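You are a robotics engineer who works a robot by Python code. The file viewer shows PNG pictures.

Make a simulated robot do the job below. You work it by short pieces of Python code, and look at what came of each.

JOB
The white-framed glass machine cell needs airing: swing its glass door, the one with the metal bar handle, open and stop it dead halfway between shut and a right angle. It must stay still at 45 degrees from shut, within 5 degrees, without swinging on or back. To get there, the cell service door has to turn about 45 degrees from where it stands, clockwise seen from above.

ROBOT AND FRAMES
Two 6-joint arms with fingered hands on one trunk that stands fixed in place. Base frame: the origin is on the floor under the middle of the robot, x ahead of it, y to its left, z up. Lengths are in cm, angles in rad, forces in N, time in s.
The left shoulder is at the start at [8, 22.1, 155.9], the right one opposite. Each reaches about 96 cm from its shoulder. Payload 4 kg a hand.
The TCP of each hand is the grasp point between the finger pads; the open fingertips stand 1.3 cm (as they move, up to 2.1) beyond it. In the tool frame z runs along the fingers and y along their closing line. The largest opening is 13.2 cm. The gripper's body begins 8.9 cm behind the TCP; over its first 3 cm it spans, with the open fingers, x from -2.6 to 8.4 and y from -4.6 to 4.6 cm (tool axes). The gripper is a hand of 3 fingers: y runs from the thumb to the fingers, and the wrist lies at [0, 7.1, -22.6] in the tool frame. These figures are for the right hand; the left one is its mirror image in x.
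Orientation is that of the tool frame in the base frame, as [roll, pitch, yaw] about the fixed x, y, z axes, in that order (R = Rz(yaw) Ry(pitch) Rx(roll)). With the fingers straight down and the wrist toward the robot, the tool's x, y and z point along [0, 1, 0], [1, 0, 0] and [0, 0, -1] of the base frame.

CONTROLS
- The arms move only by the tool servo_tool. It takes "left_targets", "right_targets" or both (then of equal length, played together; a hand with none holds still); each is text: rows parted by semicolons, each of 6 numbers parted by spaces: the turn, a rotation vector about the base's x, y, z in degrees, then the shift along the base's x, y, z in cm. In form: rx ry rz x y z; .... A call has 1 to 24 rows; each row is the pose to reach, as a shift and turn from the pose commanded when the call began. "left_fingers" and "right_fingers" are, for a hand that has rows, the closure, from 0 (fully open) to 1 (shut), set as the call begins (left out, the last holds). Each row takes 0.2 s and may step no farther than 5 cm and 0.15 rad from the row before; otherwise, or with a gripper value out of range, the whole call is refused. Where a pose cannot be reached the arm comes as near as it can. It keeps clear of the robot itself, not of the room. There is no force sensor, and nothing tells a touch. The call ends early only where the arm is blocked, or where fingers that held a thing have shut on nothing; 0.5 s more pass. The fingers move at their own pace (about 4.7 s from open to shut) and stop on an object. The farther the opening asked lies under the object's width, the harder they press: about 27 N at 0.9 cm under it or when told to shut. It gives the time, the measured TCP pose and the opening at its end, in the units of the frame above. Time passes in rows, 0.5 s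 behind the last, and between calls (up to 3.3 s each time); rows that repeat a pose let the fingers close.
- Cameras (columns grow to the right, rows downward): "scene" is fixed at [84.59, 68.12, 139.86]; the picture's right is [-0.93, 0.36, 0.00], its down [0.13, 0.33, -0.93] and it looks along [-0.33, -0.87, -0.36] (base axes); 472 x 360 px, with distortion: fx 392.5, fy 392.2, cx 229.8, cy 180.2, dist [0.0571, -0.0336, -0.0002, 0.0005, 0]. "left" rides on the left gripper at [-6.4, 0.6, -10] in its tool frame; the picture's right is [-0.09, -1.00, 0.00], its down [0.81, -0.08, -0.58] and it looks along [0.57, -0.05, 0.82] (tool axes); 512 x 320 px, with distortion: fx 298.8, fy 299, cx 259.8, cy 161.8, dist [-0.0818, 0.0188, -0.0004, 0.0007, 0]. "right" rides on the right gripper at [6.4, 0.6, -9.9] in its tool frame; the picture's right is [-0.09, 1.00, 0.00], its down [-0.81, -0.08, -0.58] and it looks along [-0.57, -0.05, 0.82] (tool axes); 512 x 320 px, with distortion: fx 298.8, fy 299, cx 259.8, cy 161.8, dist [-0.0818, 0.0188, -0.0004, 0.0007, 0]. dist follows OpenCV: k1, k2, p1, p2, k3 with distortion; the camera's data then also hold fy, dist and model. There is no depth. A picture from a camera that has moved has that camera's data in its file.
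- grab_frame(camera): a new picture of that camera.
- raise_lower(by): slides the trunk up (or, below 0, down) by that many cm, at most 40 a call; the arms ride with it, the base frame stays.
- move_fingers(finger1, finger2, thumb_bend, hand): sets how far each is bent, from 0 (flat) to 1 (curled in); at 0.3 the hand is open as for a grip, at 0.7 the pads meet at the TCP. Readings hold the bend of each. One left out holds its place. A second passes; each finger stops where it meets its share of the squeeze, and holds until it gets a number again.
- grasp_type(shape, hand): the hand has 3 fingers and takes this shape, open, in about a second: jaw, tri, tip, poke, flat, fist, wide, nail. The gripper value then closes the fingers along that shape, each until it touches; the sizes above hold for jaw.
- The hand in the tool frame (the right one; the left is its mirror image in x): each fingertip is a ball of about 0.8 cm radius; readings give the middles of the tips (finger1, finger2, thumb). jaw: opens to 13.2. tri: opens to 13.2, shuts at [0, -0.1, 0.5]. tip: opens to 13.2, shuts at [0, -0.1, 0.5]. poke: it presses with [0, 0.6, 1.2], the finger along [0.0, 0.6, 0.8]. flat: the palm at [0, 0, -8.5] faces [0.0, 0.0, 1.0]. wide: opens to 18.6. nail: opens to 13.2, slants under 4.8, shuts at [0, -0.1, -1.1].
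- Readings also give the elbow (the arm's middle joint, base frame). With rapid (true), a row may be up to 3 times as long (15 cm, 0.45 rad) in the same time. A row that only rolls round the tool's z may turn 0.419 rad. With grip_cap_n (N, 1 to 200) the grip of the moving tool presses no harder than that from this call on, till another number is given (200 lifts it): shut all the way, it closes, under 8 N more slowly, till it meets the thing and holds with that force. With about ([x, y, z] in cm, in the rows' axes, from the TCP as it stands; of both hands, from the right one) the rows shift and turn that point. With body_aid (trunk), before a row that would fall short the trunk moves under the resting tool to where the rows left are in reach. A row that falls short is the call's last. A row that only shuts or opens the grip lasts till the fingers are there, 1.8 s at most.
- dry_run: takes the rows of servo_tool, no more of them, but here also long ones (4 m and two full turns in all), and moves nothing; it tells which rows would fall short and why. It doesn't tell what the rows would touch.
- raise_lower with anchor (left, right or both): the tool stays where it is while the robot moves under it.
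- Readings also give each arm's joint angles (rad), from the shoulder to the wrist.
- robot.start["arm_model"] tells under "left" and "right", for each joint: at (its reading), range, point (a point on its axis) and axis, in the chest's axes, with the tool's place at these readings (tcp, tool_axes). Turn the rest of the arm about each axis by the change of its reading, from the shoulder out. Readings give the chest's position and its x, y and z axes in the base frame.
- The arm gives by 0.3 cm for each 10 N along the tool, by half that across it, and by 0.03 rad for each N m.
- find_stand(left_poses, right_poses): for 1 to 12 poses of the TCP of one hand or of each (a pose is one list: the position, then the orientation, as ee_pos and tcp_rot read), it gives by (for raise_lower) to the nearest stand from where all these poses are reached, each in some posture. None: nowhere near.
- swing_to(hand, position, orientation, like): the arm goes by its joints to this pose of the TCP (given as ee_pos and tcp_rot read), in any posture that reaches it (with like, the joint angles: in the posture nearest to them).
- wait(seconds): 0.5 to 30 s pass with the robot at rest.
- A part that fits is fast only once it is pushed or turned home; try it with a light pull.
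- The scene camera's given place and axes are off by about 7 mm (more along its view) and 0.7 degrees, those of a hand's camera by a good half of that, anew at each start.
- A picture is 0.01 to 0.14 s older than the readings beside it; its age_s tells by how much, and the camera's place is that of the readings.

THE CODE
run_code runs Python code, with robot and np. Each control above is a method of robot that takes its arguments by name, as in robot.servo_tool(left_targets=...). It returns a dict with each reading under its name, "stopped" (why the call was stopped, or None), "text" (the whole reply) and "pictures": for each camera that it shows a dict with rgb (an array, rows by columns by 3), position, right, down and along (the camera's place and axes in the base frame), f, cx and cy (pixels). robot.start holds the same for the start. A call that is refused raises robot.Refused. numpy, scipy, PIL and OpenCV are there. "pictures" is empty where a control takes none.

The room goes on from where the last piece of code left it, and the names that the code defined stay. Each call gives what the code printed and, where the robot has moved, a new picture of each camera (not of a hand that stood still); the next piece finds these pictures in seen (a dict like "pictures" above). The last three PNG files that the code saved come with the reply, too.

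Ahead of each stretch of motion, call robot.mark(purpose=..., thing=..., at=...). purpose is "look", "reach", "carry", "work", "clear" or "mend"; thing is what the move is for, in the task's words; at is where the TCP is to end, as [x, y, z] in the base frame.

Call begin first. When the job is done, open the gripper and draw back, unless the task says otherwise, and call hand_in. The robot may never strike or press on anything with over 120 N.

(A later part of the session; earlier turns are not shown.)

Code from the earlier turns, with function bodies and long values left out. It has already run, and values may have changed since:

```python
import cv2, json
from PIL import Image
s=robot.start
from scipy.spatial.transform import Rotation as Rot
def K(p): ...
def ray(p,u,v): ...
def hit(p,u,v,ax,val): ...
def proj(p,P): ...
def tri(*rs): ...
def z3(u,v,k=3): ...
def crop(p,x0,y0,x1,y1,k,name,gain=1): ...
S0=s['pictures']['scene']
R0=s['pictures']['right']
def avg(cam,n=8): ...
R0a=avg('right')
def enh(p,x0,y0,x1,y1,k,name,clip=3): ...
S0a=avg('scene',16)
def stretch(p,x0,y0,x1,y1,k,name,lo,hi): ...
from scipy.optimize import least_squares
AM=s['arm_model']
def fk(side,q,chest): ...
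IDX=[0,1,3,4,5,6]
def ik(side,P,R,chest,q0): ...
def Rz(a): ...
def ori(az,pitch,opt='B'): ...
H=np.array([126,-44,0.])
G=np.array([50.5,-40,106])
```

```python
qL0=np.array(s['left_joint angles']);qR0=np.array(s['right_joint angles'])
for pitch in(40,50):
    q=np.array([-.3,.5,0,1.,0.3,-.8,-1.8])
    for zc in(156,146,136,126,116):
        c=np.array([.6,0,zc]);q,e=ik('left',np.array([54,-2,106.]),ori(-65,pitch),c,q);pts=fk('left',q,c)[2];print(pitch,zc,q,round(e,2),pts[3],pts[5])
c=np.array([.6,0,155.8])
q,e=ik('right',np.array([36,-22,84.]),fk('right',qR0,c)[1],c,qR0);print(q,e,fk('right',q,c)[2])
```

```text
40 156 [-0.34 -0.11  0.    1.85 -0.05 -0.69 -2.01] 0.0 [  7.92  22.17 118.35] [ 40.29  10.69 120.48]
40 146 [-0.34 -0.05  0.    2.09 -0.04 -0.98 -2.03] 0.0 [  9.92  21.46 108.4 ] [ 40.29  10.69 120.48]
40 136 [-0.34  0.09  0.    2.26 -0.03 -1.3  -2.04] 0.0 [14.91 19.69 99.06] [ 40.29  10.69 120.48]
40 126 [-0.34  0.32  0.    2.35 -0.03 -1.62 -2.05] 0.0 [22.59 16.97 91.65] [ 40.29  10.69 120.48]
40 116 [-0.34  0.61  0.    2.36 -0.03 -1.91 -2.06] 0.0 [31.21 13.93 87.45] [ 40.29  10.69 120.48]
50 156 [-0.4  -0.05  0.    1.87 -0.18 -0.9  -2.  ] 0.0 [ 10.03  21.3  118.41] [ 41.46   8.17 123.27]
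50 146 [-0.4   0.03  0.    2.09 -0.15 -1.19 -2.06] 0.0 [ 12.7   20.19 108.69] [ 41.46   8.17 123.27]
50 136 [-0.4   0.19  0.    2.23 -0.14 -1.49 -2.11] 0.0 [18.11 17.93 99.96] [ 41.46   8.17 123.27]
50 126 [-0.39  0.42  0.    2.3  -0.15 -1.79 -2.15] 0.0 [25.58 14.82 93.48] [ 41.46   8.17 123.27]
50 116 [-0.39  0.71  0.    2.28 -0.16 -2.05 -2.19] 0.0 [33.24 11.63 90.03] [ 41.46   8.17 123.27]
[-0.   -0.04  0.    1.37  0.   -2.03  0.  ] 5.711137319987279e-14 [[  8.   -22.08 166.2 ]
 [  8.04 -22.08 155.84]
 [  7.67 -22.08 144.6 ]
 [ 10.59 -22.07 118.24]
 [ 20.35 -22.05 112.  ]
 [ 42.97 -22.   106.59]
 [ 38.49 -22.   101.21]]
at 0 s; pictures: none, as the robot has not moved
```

```python
def RR(r,side): return Rot.from_euler('xyz',r[side+'_tcp_rot']).as_matrix()
def rows(P0,R0_,poses):
    return '; '.join(' '.join('%.3f'%v for v in np.r_[Rot.from_matrix(R@R0_.T).as_rotvec(degrees=True),P-P0]) for P,R in poses)
def steps(P0,R0_,poses):
    a=[(P0,R0_)]+poses
    return max(np.linalg.norm(a[i+1][0]-a[i][0]) for i in range(len(poses))),max(Rot.from_matrix(a[i+1][1]@a[i][1].T).magnitude() for i in range(len(poses)))
def ease(n,r=.2):
    t=(np.arange(n)+.5)/n;v=np.minimum(1,np.minimum(t,1-t)/r);return np.cumsum(v)/v.sum()
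def line(P0,Ra,P1,Rb,n,r=.2):
    w=Rot.from_matrix(Rb@Ra.T).as_rotvec()
    return [(P0+(P1-P0)*t,Rot.from_rotvec(w*t).as_matrix()@Ra) for t in ease(n,r)]
PL,RL=np.array(s['left_ee_pos']),RR(s,'left');PR,RRt=np.array(s['right_ee_pos']),RR(s,'right')
PL1,RL1=np.array([55,-2,105.]),ori(-65,36)
PR1,RR1=np.array([40,-22,83.]),Rot.from_euler('y',-10,degrees=True).as_matrix()@RRt
lp=line(PL,RL,PL1,RL1,24,.15);rp=line(PR,RRt,PR1,RR1,24,.15)
print(steps(PL,RL,lp))
q=qL0;qr=qR0
for (P,R),(P2,R2) in zip(lp,rp):
    q,e=ik('left',P,R,c,q);qr,e2=ik('right',P2,R2,c,qr);print(P,q,fk('left',q,c)[2][5],'|',fk('right',qr,c)[2][5],round(qr[5],2))
print(robot.dry_run(left_targets=rows(PL,RL,lp),right_targets=rows(PR,RRt,rp))['text'])
```

```text
(np.float64(1.3166295621122892), 0.1346809071076324)
[60.02 21.96 94.24] [-0.01  0.69  0.    0.62 -0.01 -2.   -0.01] [ 66.92  21.79 116.85] | [ 67.01 -22.04 116.65] -1.99
[59.91 21.46 94.46] [-0.02  0.64  0.    0.71 -0.04 -2.02 -0.05] [ 66.23  20.84 117.24] | [ 66.52 -22.04 116.45] -2.0
[59.74 20.65 94.83] [-0.05  0.58  0.    0.84 -0.09 -2.04 -0.11] [ 65.01  19.33 117.84] | [ 65.71 -22.04 116.11] -2.02
[59.5  19.5  95.35] [-0.09  0.5   0.    0.99 -0.15 -2.05 -0.2 ] [ 63.19  17.36 118.6 ] | [ 64.56 -22.04 115.64] -2.03
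[59.25 18.32 95.88] [-0.12  0.44  0.    1.11 -0.22 -2.03 -0.29] [ 61.23  15.53 119.27] | [ 63.39 -22.04 115.15] -2.04
[59.01 17.14 96.41] [-0.16  0.38  0.    1.22 -0.27 -2.   -0.37] [ 59.2   13.91 119.82] | [ 62.22 -22.03 114.65] -2.05
[58.76 15.96 96.94] [-0.19  0.32  0.    1.32 -0.33 -1.96 -0.46] [ 57.12  12.5  120.26] | [ 61.04 -22.03 114.16] -2.05
[58.51 14.78 97.47] [-0.23  0.27  0.    1.4  -0.37 -1.91 -0.54] [ 55.05  11.31 120.59] | [ 59.87 -22.03 113.66] -2.05
[58.27 13.6  98.  ] [-0.26  0.22  0.    1.48 -0.41 -1.84 -0.61] [ 53.    10.35 120.81] | [ 58.69 -22.02 113.17] -2.05
[58.02 12.42 98.53] [-0.28  0.17  0.    1.54 -0.45 -1.77 -0.69] [ 51.01   9.6  120.93] | [ 57.51 -22.02 112.67] -2.04
[57.77 11.24 99.06] [-0.31  0.13  0.    1.6  -0.47 -1.69 -0.76] [ 49.11   9.06 120.94] | [ 56.34 -22.02 112.17] -2.03
[57.52 10.06 99.59] [-0.33  0.09  0.    1.65 -0.49 -1.6  -0.83] [ 47.34   8.72 120.88] | [ 55.16 -22.02 111.67] -2.03
[ 57.28   8.88 100.11] [-0.35  0.05  0.    1.69 -0.51 -1.51 -0.9 ] [ 45.71   8.56 120.73] | [ 53.98 -22.01 111.16] -2.01
[ 57.03   7.7  100.64] [-0.36  0.01  0.    1.73 -0.51 -1.41 -0.97] [ 44.26   8.56 120.52] | [ 52.8  -22.01 110.66] -2.0
[ 56.78   6.52 101.17] [-0.37 -0.02  0.    1.76 -0.51 -1.3  -1.04] [ 43.01   8.71 120.26] | [ 51.63 -22.01 110.15] -1.99
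[ 56.54   5.34 101.7 ] [-0.37 -0.05  0.    1.78 -0.5  -1.19 -1.12] [ 41.97   8.97 119.97] | [ 50.45 -22.   109.64] -1.97
[ 56.29   4.16 102.23] [-0.37 -0.07  0.    1.8  -0.48 -1.08 -1.21] [ 41.16   9.33 119.65] | [ 49.27 -22.   109.13] -1.96
[ 56.04   2.98 102.76] [-0.36 -0.09  0.    1.81 -0.44 -0.97 -1.32] [ 40.59   9.75 119.33] | [ 48.09 -22.   108.62] -1.94
[ 55.8    1.8  103.29] [-0.35 -0.11  0.    1.81 -0.38 -0.86 -1.44] [ 40.27  10.21 119.01] | [ 46.91 -21.99 108.1 ] -1.92
[ 55.55   0.62 103.82] [-0.34 -0.11  0.    1.81 -0.3  -0.76 -1.58] [ 40.19  10.67 118.72] | [ 45.73 -21.99 107.59] -1.9
[ 55.31  -0.53 104.34] [-0.33 -0.11  0.    1.8  -0.18 -0.67 -1.76] [ 40.35  11.09 118.48] | [ 44.58 -21.99 107.09] -1.88
[ 55.14  -1.34 104.71] [-0.32 -0.11  0.    1.79 -0.07 -0.61 -1.91] [ 40.6   11.37 118.34] | [ 43.76 -21.99 106.73] -1.87
[ 55.03  -1.84 104.93] [-0.31 -0.1   0.    1.79  0.01 -0.59 -2.01] [ 40.8   11.52 118.26] | [ 43.27 -21.99 106.51] -1.86
[ 55.  -2. 105.] [-0.31 -0.1   0.    1.78  0.03 -0.58 -2.04] [ 40.88  11.56 118.24] | [ 43.11 -21.99 106.44] -1.86
left hand would fall short: row 2, 3, 4, 5, 6, 7, 8, 9, 10 (row 2: joint 5 at its end (1 is at the shoulder); short by 0.6 cm and 0.052 rad; another posture of the arm reaches the last pose; with body_aid the robot looks for a place from which the rows are in reach)
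right hand would fall short: row 3, 4, 5, 6, 7, 8, 9, 10, 11, 12, 13, 14, 15, 16 (row 3: joint 5 at its end (1 is at the shoulder); short by 0.8 cm and 0.0 rad; another posture of the arm reaches the last pose; with body_aid the robot looks for a place from which the rows are in reach)
left fingertips at the last pose, as now bent (base frame): [[48.0, -4.9, 103.9], [48.6, -6.2, 105.8], [61.7, 0.8, 104.9]]
right fingertips at the last pose, as now bent (base frame): [[47.2, -20.8, 84.0], [47.2, -23.2, 84.0], [32.5, -22.0, 81.5]]
at 0 s; pictures: scene
```

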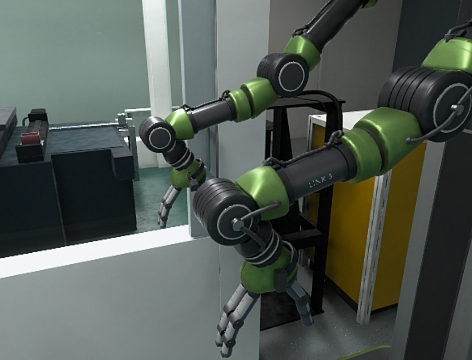

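```python
def jline(side,r,P1,R1,qg,n,rr=.2):
    c=np.array(r['chest position']);q0=np.array(r[side+'_joint angles'])
    P0,Ra=np.array(r[side+'_ee_pos']),RR(r,side)
    q1,e=ik(side,P1,R1,c,qg);p,R,_=fk(side,q0,c)
    dp=P0-p;dw=Rot.from_matrix(Ra@R.T).as_rotvec();out=[]
    for t in ease(n,rr):
        p,R,_=fk(side,q0+(q1-q0)*t,c);k=(1-t)
        out.append((p+dp*k,(Rot.from_rotvec(dw*k)*Rot.from_matrix(R)).as_matrix()))
    return out,q1
PR1,RR1=np.array([42,-22,84.]),Rot.from_euler('y',-16,degrees=True).as_matrix()@RRt
lp,q1=jline('left',s,PL1,RL1,q,24,.12);rp,q2=jline('right',s,PR1,RR1,qr,24,.12)
print(steps(PL,RL,lp),steps(PR,RRt,rp),q1,q2,fk('right',q2,c)[2][5])
for a,b in zip(lp[::3],rp[::3]):print(a[0],b[0])
print(robot.dry_run(left_targets=rows(PL,RL,lp),right_targets=rows(PR,RRt,rp))['text'])
```

```text
(np.float64(1.9924233053389204), 0.1402554162752975) (np.float64(1.0897908581413824), 0.013219081262901736) [-0.31 -0.1   0.    1.78  0.03 -0.58 -2.04] [-0.   -0.05  0.    1.42  0.   -1.79  0.  ] [ 42.65 -22.03 107.6 ]
[60.25 21.83 94.  ] [ 59.93 -22.06  94.02]
[62.56 17.75 92.41] [ 58.35 -22.05  91.93]
[64.22 12.66 92.15] [ 56.15 -22.04  89.61]
[64.3   7.99 93.28] [ 53.72 -22.03  87.67]
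[62.99  4.06 95.27] [ 51.11 -22.02  86.12]
[60.73  1.08 97.75] [ 48.35 -22.01  84.98]
[ 58.07  -0.89 100.67] [ 45.49 -22.01  84.27]
[ 55.57  -1.88 104.06] [ 42.68 -22.    84.  ]
every row is in reach
left fingertips at the last pose, as now bent (base frame): [[48.0, -4.9, 103.9], [48.6, -6.2, 105.8], [61.7, 0.8, 104.9]]
right fingertips at the last pose, as now bent (base frame): [[49.1, -20.8, 85.8], [49.1, -23.2, 85.8], [34.7, -22.0, 81.8]]
at 0 s; pictures: scene
```

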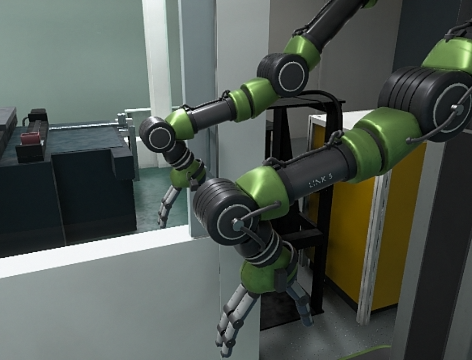

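```python
robot.mark(purpose='reach',thing='metal bar handle of the glass door',at=[55,-2,105])
r=robot.servo_tool(left_targets=rows(PL,RL,lp),right_targets=rows(PR,RRt,rp));print(r['text'])
S1=avg('scene',8);L1=avg('left',8)
enh(S1,0,0,472,360,3,'c1.png',1.5)
Image.fromarray(L1['rgb'].astype('uint8')).resize((1536,960),Image.BICUBIC).save('c2.png')
```

```text
t: 6.0
left_ee_pos: [54.79, -2.25, 104.97]
left_tcp_rot: [3.133, -0.942, -1.123]
left_opening: 13.15
left_shape: jaw
left_bend: [0.3, 0.3, 0.3]
left_fingertips: [[-1.22, 7.41, 0.45], [1.2, 7.37, 0.53], [-0.02, -7.48, 0.34]]
left_joint angles: [-0.316, -0.106, 0.0, 1.794, 0.023, -0.586, -2.028]
left_elbow: [7.88, 21.82, 118.25]
right_ee_pos: [41.75, -22.02, 84.09]
right_tcp_rot: [2.867, 0.006, 1.572]
right_opening: 13.19
right_shape: jaw
right_bend: [0.3, 0.3, 0.3]
right_fingertips: [[1.25, 7.36, 0.51], [-1.27, 7.37, 0.5], [0.02, -7.54, 0.39]]
right_joint angles: [-0.005, -0.063, 0.0, 1.438, -0.002, -1.794, 0.007]
right_elbow: [9.36, -22.18, 118.06]
left joints allow a turn about the tool's z of: [0.175, -5.585]
right joints allow a turn about the tool's z of: [2.793, -2.793]
trunk travel left (down, up): [-81.1, 2.9]
chest position: [0.31, -0.07, 155.88]
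chest axes: [[1.0, 0.0, -0.0016], [0.0, 1.0, 0.0002], [0.0016, -0.0002, 1.0]]
at 6 s; pictures: scene, right, left, c1.png, c2.png
```

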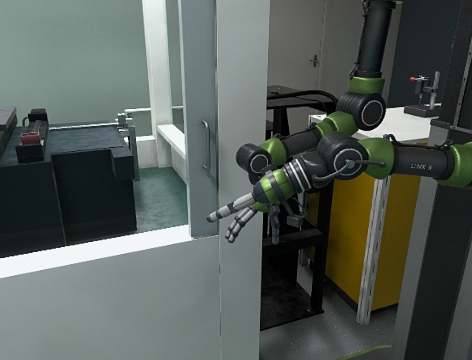

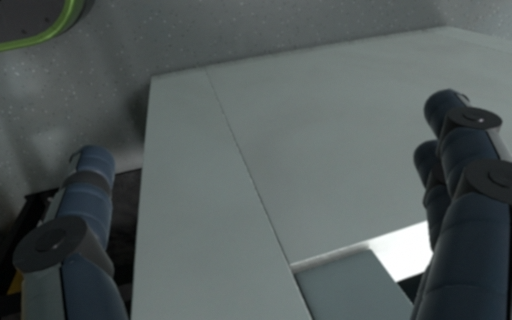

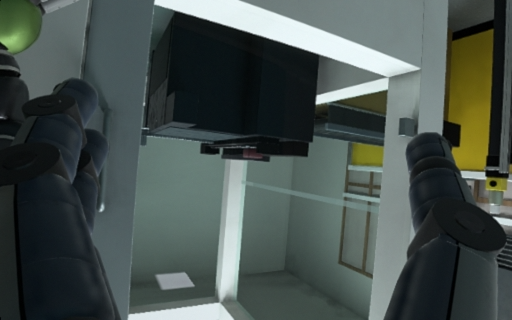

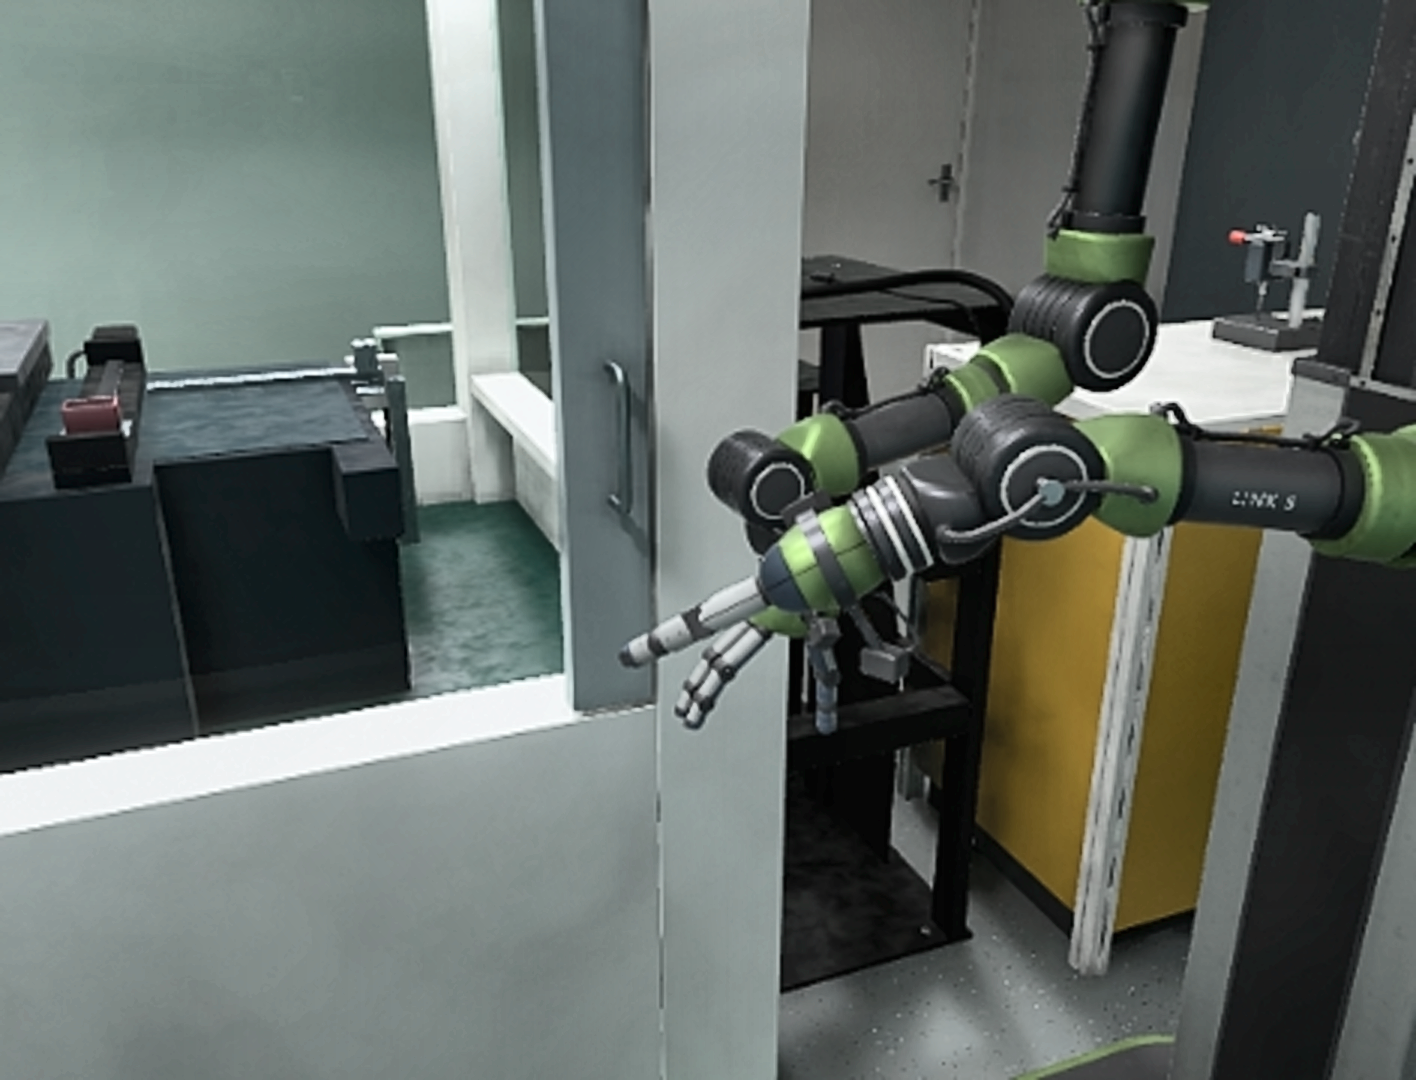

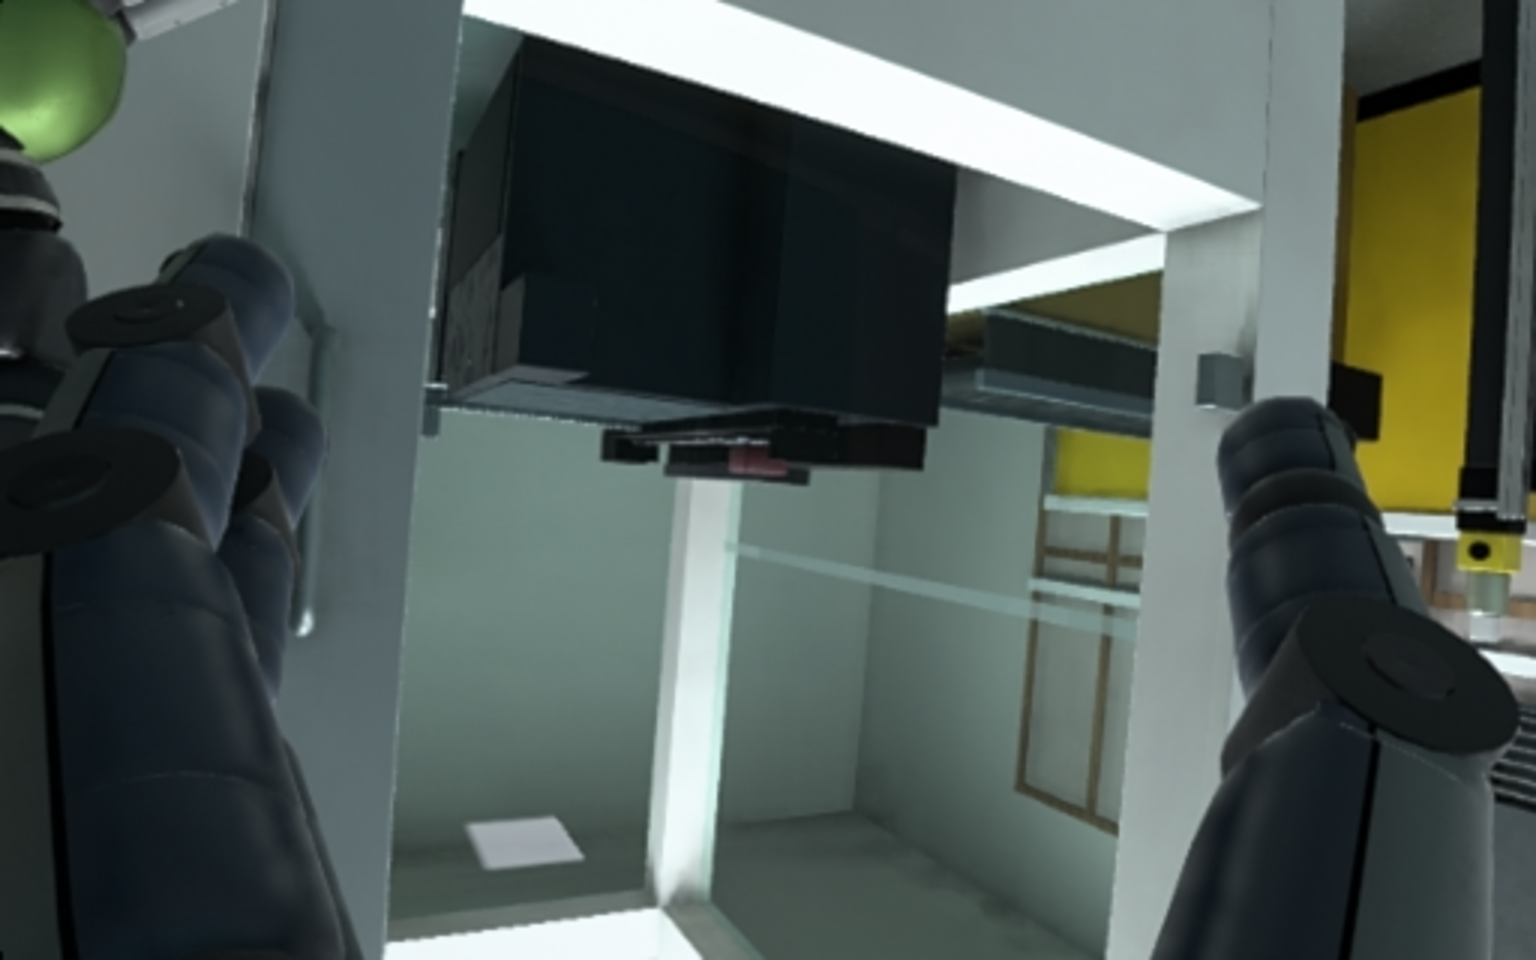

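```python
stretch(S1,190,112,225,190,14,'c1.png',30,180)
stretch(L1,80,90,150,225,8,'c2.png',30,140)
stretch(L1,380,55,450,145,12,'c3.png',30,230)
R1=avg('right',4)
for uv in[(1260,206),(1166,230),(720,0),(465,10),(1000,108)]: print(uv,hit(L1,*z3(*uv),2,75.6))
for uv in[(1260,206),(1335,300),(1200,356),(1228,354),(1243,354),(1243,406)]: print(uv,hit(L1,*z3(*uv),1,-42.6),hit(L1,*z3(*uv),1,-44))
print(tri(ray(L1,*z3(304,630)),ray(S1,*z3(620,368))))
print(tri(ray(L1,*z3(318,325)),ray(S1,*z3(623,512))))
for uv in[(151,75),(207,67),(425,29),(445,26)]:print(hit(R1,*uv,2,0))
print(tri(ray(R1,290,264),ray(R0,*z3(490,632))),tri(ray(R1,370,249),ray(R0,*z3(700,645))))
```

```text
(1260, 206) [122.51 -41.34  75.6 ]
(1166, 230) [122.43 -51.56  75.6 ]
(720, 0) [ 68.85 -41.26  75.6 ]
(465, 10) [ 55.39 -51.93  75.6 ]
(1000, 108) [ 91.79 -41.88  75.6 ]
(1260, 206) [124.36 -42.6   74.84] [126.43 -44.    73.98]
(1335, 300) [137.47 -42.6   81.17] [139.9  -44.    80.49]
(1200, 356) [116.92 -42.6   90.08] [118.78 -44.    89.65]
(1228, 354) [120.81 -42.6   89.29] [122.78 -44.    88.84]
(1243, 354) [123.   -42.6   88.94] [125.02 -44.    88.48]
(1243, 406) [123.47 -42.6   93.65] [125.51 -44.    93.32]
(array([ 49.73, -42.72, 114.21]), [np.float64(0.23553131810218864), np.float64(0.23553131810221176)])
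(array([ 49.06, -45.09,  98.17]), [np.float64(0.23332293804614493), np.float64(0.23332293804612872)])
[ 29.35 -42.39   0.  ]
[ 46.42 -43.18   0.  ]
[126.84 -42.44   0.  ]
[135.97 -42.4    0.  ]
(array([ 45.35, -42.07,  75.95]), [np.float64(0.051984705795379366), np.float64(0.05198470579535727)]) (array([ 54.58, -43.26,  76.37]), [np.float64(0.022237242594017832), np.float64(0.02223724259401086)])
at 6 s; pictures: c1.png, c2.png, c3.png
```

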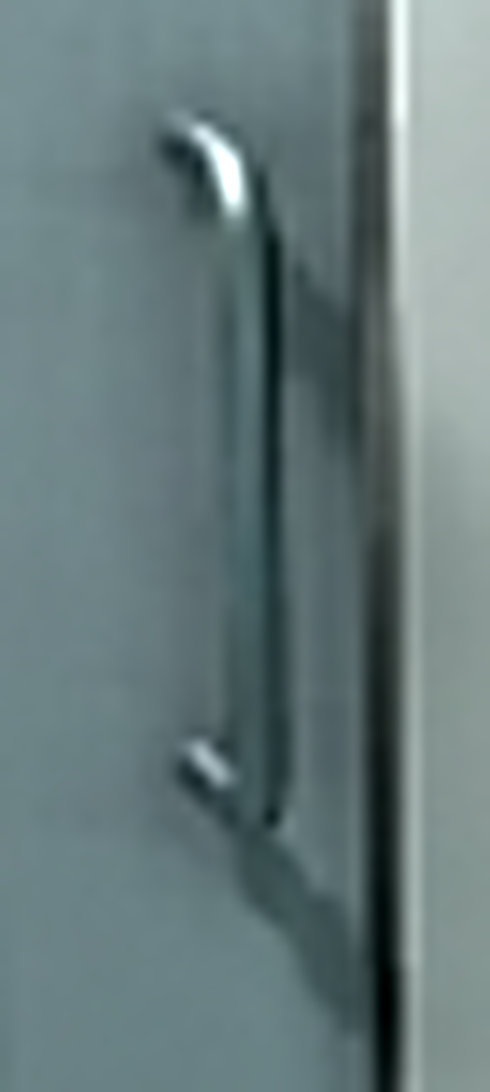

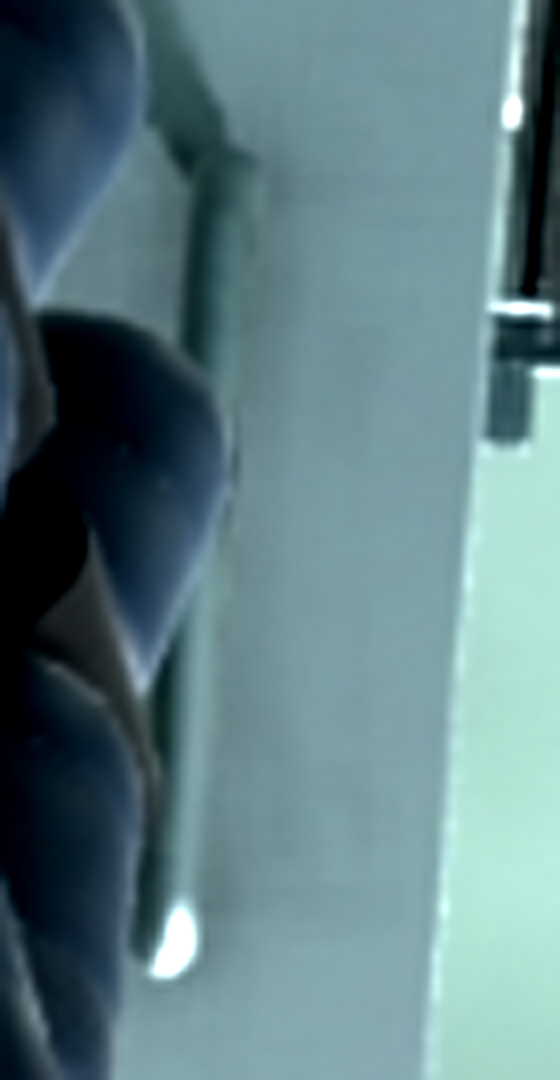

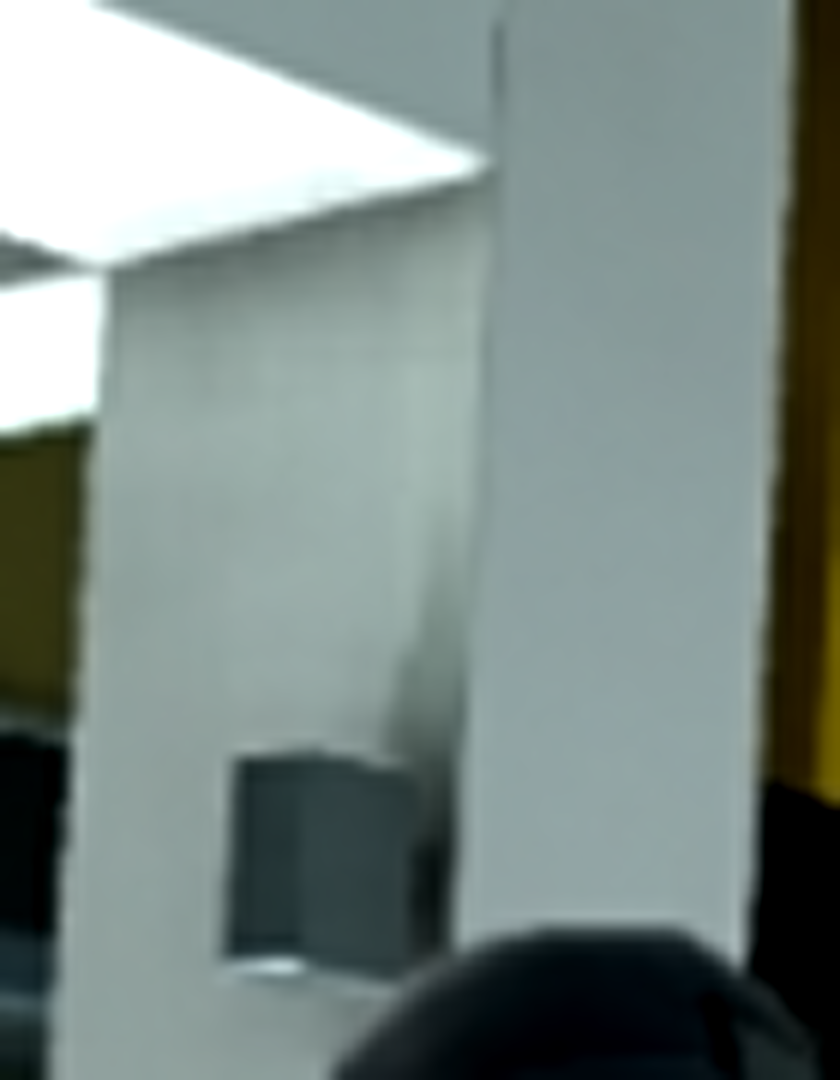

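```python
robot.mark(purpose='reach',thing='metal bar handle of the glass door',at=[55,-2,105])
r=robot.raise_lower(by=-40,anchor='left');print(r['text'])
```

```text
t: 12.5
left_ee_pos: [54.72, -2.08, 105.2]
left_tcp_rot: [3.133, -0.942, -1.123]
left_opening: 13.15
left_shape: jaw
left_bend: [0.3, 0.3, 0.3]
left_fingertips: [[-1.22, 7.41, 0.45], [1.2, 7.37, 0.53], [-0.02, -7.48, 0.34]]
left_joint angles: [-0.316, 0.555, 0.0, 2.368, 0.014, -1.822, -2.005]
left_elbow: [29.81, 15.23, 86.01]
right_ee_pos: [41.62, -22.05, 44.04]
right_tcp_rot: [2.867, 0.006, 1.572]
right_opening: 13.19
right_shape: jaw
right_bend: [0.3, 0.3, 0.3]
right_fingertips: [[1.25, 7.36, 0.51], [-1.27, 7.37, 0.5], [0.02, -7.54, 0.39]]
right_joint angles: [-0.005, -0.065, 0.0, 1.443, -0.002, -1.798, 0.005]
right_elbow: [9.13, -21.93, 78.19]
trunk travel left (down, up): [-41.1, 42.9]
chest position: [0.27, 0.02, 115.8]
chest axes: [[1.0, 0.0, -0.0021], [0.0, 1.0, 0.0004], [0.0021, -0.0004, 1.0]]
at 12 s; pictures: scene, right
```

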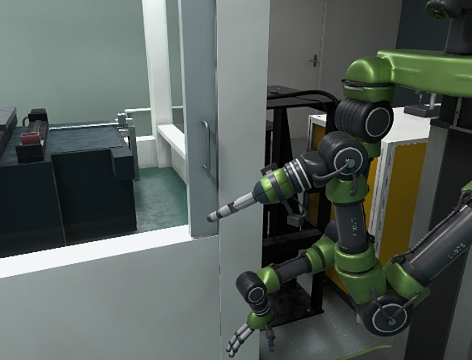

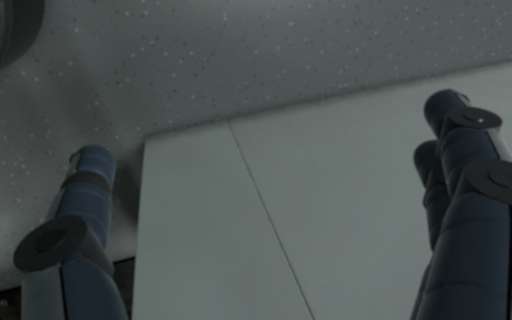

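```python
G=np.array([49.8,-40,106.5]);RG=ori(-70,12)
P0,Ra=np.array(r['left_ee_pos']),RR(r,'left')
P2=G-9*RG[:,2]
lp=line(P0,Ra,P2,RG,14,.25);print(P2,steps(P0,Ra,lp))
d=robot.dry_run(left_targets=rows(P0,Ra,lp))['text'];print(d)
if d.startswith('every'):
    robot.mark(purpose='reach',thing='metal bar handle of the glass door',at=[float(v) for v in P2])
    r=robot.servo_tool(left_targets=rows(P0,Ra,lp),left_fingers=0.66);print(r['text'])
    S2=avg('scene',8);L2=avg('left',8)
    stretch(S2,170,100,290,200,9,'c1.png',10,200)
    stretch(L2,0,0,512,320,3,'c2.png',0,200)
```

```text
[ 46.79 -31.73 108.37] (np.float64(2.918568714421977), 0.040573916687340415)
every row is in reach
left fingertips at the last pose, as now bent (base frame): [[40.0, -34.5, 106.9], [40.1, -35.0, 109.3], [54.0, -29.6, 108.2]]
t: 15.7
left_ee_pos: [46.8, -31.73, 108.24]
left_tcp_rot: [-3.111, -1.36, -1.257]
left_opening: 4.47
left_shape: jaw
left_bend: [0.56, 0.56, 0.57]
left_fingertips: [[-1.15, 3.09, 0.53], [1.23, 3.09, 0.52], [-0.04, -3.1, 0.36]]
left_joint angles: [-0.963, 0.536, 0.0, 2.073, -0.466, -1.244, -1.478]
left_elbow: [20.56, 3.82, 85.5]
right_ee_pos: [41.63, -22.08, 44.0]
right_tcp_rot: [2.867, 0.004, 1.573]
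right_opening: 13.19
right_shape: jaw
right_bend: [0.3, 0.3, 0.3]
right_fingertips: [[1.25, 7.36, 0.51], [-1.27, 7.37, 0.5], [0.02, -7.54, 0.39]]
right_joint angles: [-0.005, -0.065, 0.0, 1.44, -0.002, -1.796, 0.007]
right_elbow: [9.29, -22.09, 78.34]
left joints allow a turn about the tool's z of: [1.222, -1.396]
trunk travel left (down, up): [-41.1, 42.9]
chest position: [0.28, -0.13, 115.79]
chest axes: [[1.0, 0.0, -0.0018], [0.0, 1.0, 0.0011], [0.0018, -0.0011, 1.0]]
at 16 s; pictures: scene, left, c1.png, c2.png
```

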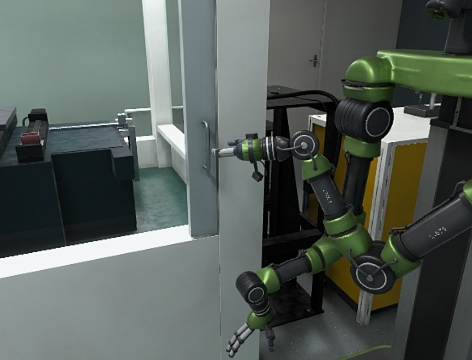

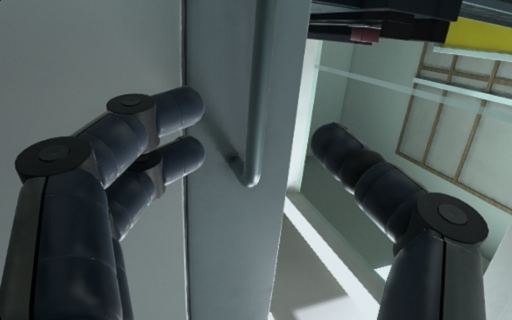

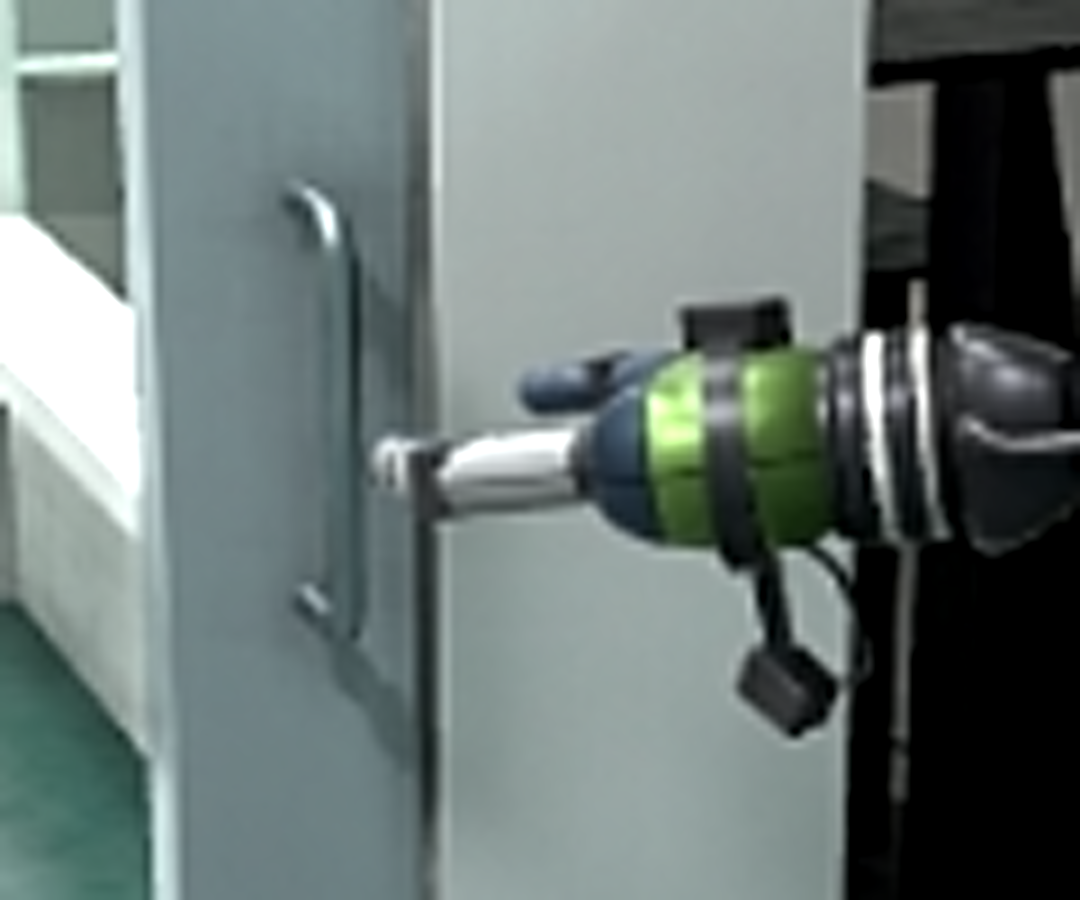

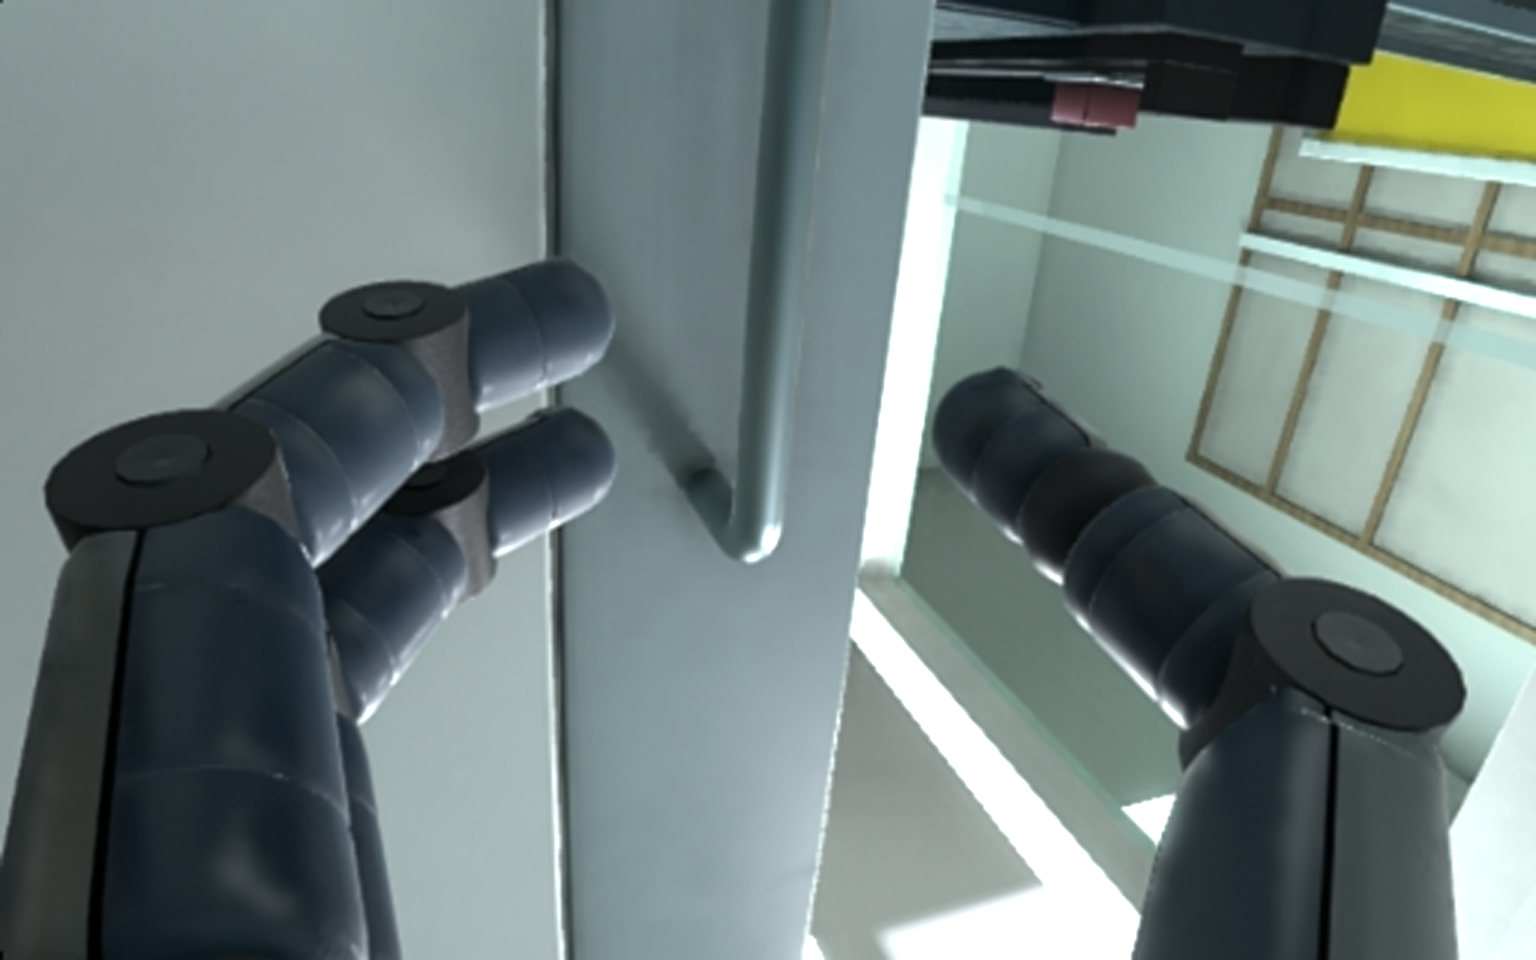

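```python
def tri2(*rs):
    A=np.zeros((2,2));b=np.zeros(2)
    for o,d in rs:
        d=d[:2]/np.linalg.norm(d[:2]);M=np.eye(2)-np.outer(d,d);A+=M;b+=M@o[:2]
    return np.linalg.solve(A,b)
def cz(x0,y0,k,u,v): return (x0+(u+.5)/k-.5,y0+(v+.5)/k-.5)
bL2=[ray(L2,*z3(*uv)) for uv in[(797,20),(776,300),(759,520)]]
bL1=[ray(L1,*cz(80,90,8,*uv)) for uv in[(217,250),(175,870)]]
bS=ray(S1,*cz(190,112,14,253,480))
for a in bL2: print([tri2(a,b) for b in bL1],tri2(a,bS))
print('top',tri(ray(L2,*z3(755,555)),ray(L1,*cz(80,90,8,168,972))),tri(ray(L2,*z3(755,545)),ray(S1,*cz(190,112,14,232,170))))
print('base',tri(ray(L2,*z3(702,483)),ray(S1,*cz(190,112,14,178,138))))
eL2=ray(L2,*z3(895,300));eL1=ray(L1,*z3(418,450));eS=ray(S1,*z3(558,300));eR=ray(R0,*z3(685,800));eR1=ray(R1,385,270)
print('stile edge',tri2(eL2,eL1),tri2(eL2,eS),tri2(eL2,eR),tri2(eR,eR1))
eL2=ray(L2,*z3(543,150));eL1=ray(L1,*z3(256,100));eS=ray(S1,*z3(652,300));eR=ray(R0,*z3(435,790))
print('post edge',tri2(eL2,eL1),tri2(eL2,eS),tri2(eL2,eR))
P0,Ra=np.array(r['left_ee_pos']),RR(r,'left')
tips=[P0+Ra@np.array(t) for t in r['left_fingertips']]
print((proj(L2,tips)+.5)*3,(proj(S2,tips)+.5-[170,100])*9)
print(hit(L2,*z3(749,300),1,-40.3),hit(L2,*z3(803,300),1,-40.3))
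print('far pane corner',tri(ray(L2,*z3(947,200)),ray(L1,*z3(727,546))))
print('far post inner back edge',tri2(ray(L2,*z3(1500,740)),ray(L1,*z3(1125,760))),hit(L2,*z3(1500,740),1,-53))
```

```text
[array([ 49.27, -38.62]), array([ 49.47, -39.14])] [ 50.21 -41.03]
[array([ 49.27, -38.49]), array([ 49.47, -39.  ])] [ 50.24 -40.95]
[array([ 49.27, -38.41]), array([ 49.47, -38.92])] [ 50.25 -40.9 ]
top (array([ 49.5 , -39.11, 113.94]), [np.float64(0.026696427712472902), np.float64(0.026696427712457577)]) (array([ 50.37, -40.77, 114.33]), [np.float64(0.3094361088008628), np.float64(0.3094361088008863)])
base (array([ 50.22, -44.86, 114.24]), [np.float64(0.42164159000474993), np.float64(0.42164159000474255)])
stile edge [ 54.43 -42.86] [ 55.45 -44.7 ] [ 54.61 -43.18] [ 54.59 -43.29]
post edge [ 45.02 -41.71] [ 45.49 -45.56] [ 45.13 -42.59]
[[ 545.74  333.26]
 [ 554.74  484.99]
 [1002.83  450.7 ]] [[604.15 471.22]
 [594.87 397.88]
 [453.3  472.36]]
[ 49.34 -40.3  108.11] [ 50.64 -40.3  108.1 ]
far pane corner (array([ 130.77, -166.28,  116.37]), [np.float64(0.270358422689096), np.float64(0.27035842268913507)])
far post inner back edge [123.15 -52.37] [124.79 -53.   147.33]
at 16 s; pictures: none, as the robot has not moved
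```

```python
G=np.array([49.55,-39.2,106.5])
lp=line(P2,RG,G,RG,7,.3)
robot.mark(purpose='reach',thing='metal bar handle of the glass door',at=[float(v) for v in G])
r=robot.servo_tool(left_targets=rows(P2,RG,lp),left_fingers=0.74);print(r['text'])
S3=avg('scene',6);L3=avg('left',6)
stretch(S3,170,100,290,200,9,'c1.png',10,200)
stretch(L3,0,0,512,320,3,'c2.png',0,200)
```

```text
t: 18.2
left_ee_pos: [49.43, -39.3, 106.3]
left_tcp_rot: [-3.111, -1.36, -1.259]
left_opening: 3.57
left_shape: jaw
left_bend: [0.6, 0.6, 0.59]
left_fingertips: [[-1.18, 2.52, 0.52], [1.21, 2.44, 0.54], [-0.16, -2.61, 0.4]]
left_joint angles: [-1.004, 0.635, 0.0, 1.785, -0.546, -1.091, -1.356]
left_elbow: [21.84, 0.8, 87.9]
right_ee_pos: [41.62, -22.08, 43.99]
right_tcp_rot: [2.867, 0.004, 1.573]
right_opening: 13.19
right_shape: jaw
right_bend: [0.3, 0.3, 0.3]
right_fingertips: [[1.25, 7.36, 0.51], [-1.27, 7.37, 0.5], [0.02, -7.54, 0.39]]
right_joint angles: [-0.005, -0.065, 0.0, 1.44, -0.002, -1.796, 0.007]
right_elbow: [9.29, -22.09, 78.34]
left joints allow a turn about the tool's z of: [1.047, -4.712]
trunk travel left (down, up): [-41.1, 42.9]
chest position: [0.28, -0.15, 115.79]
chest axes: [[1.0, 0.0, -0.0018], [0.0, 1.0, 0.0013], [0.0018, -0.0013, 1.0]]
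at 18 s; pictures: scene, left, c1.png, c2.png
```

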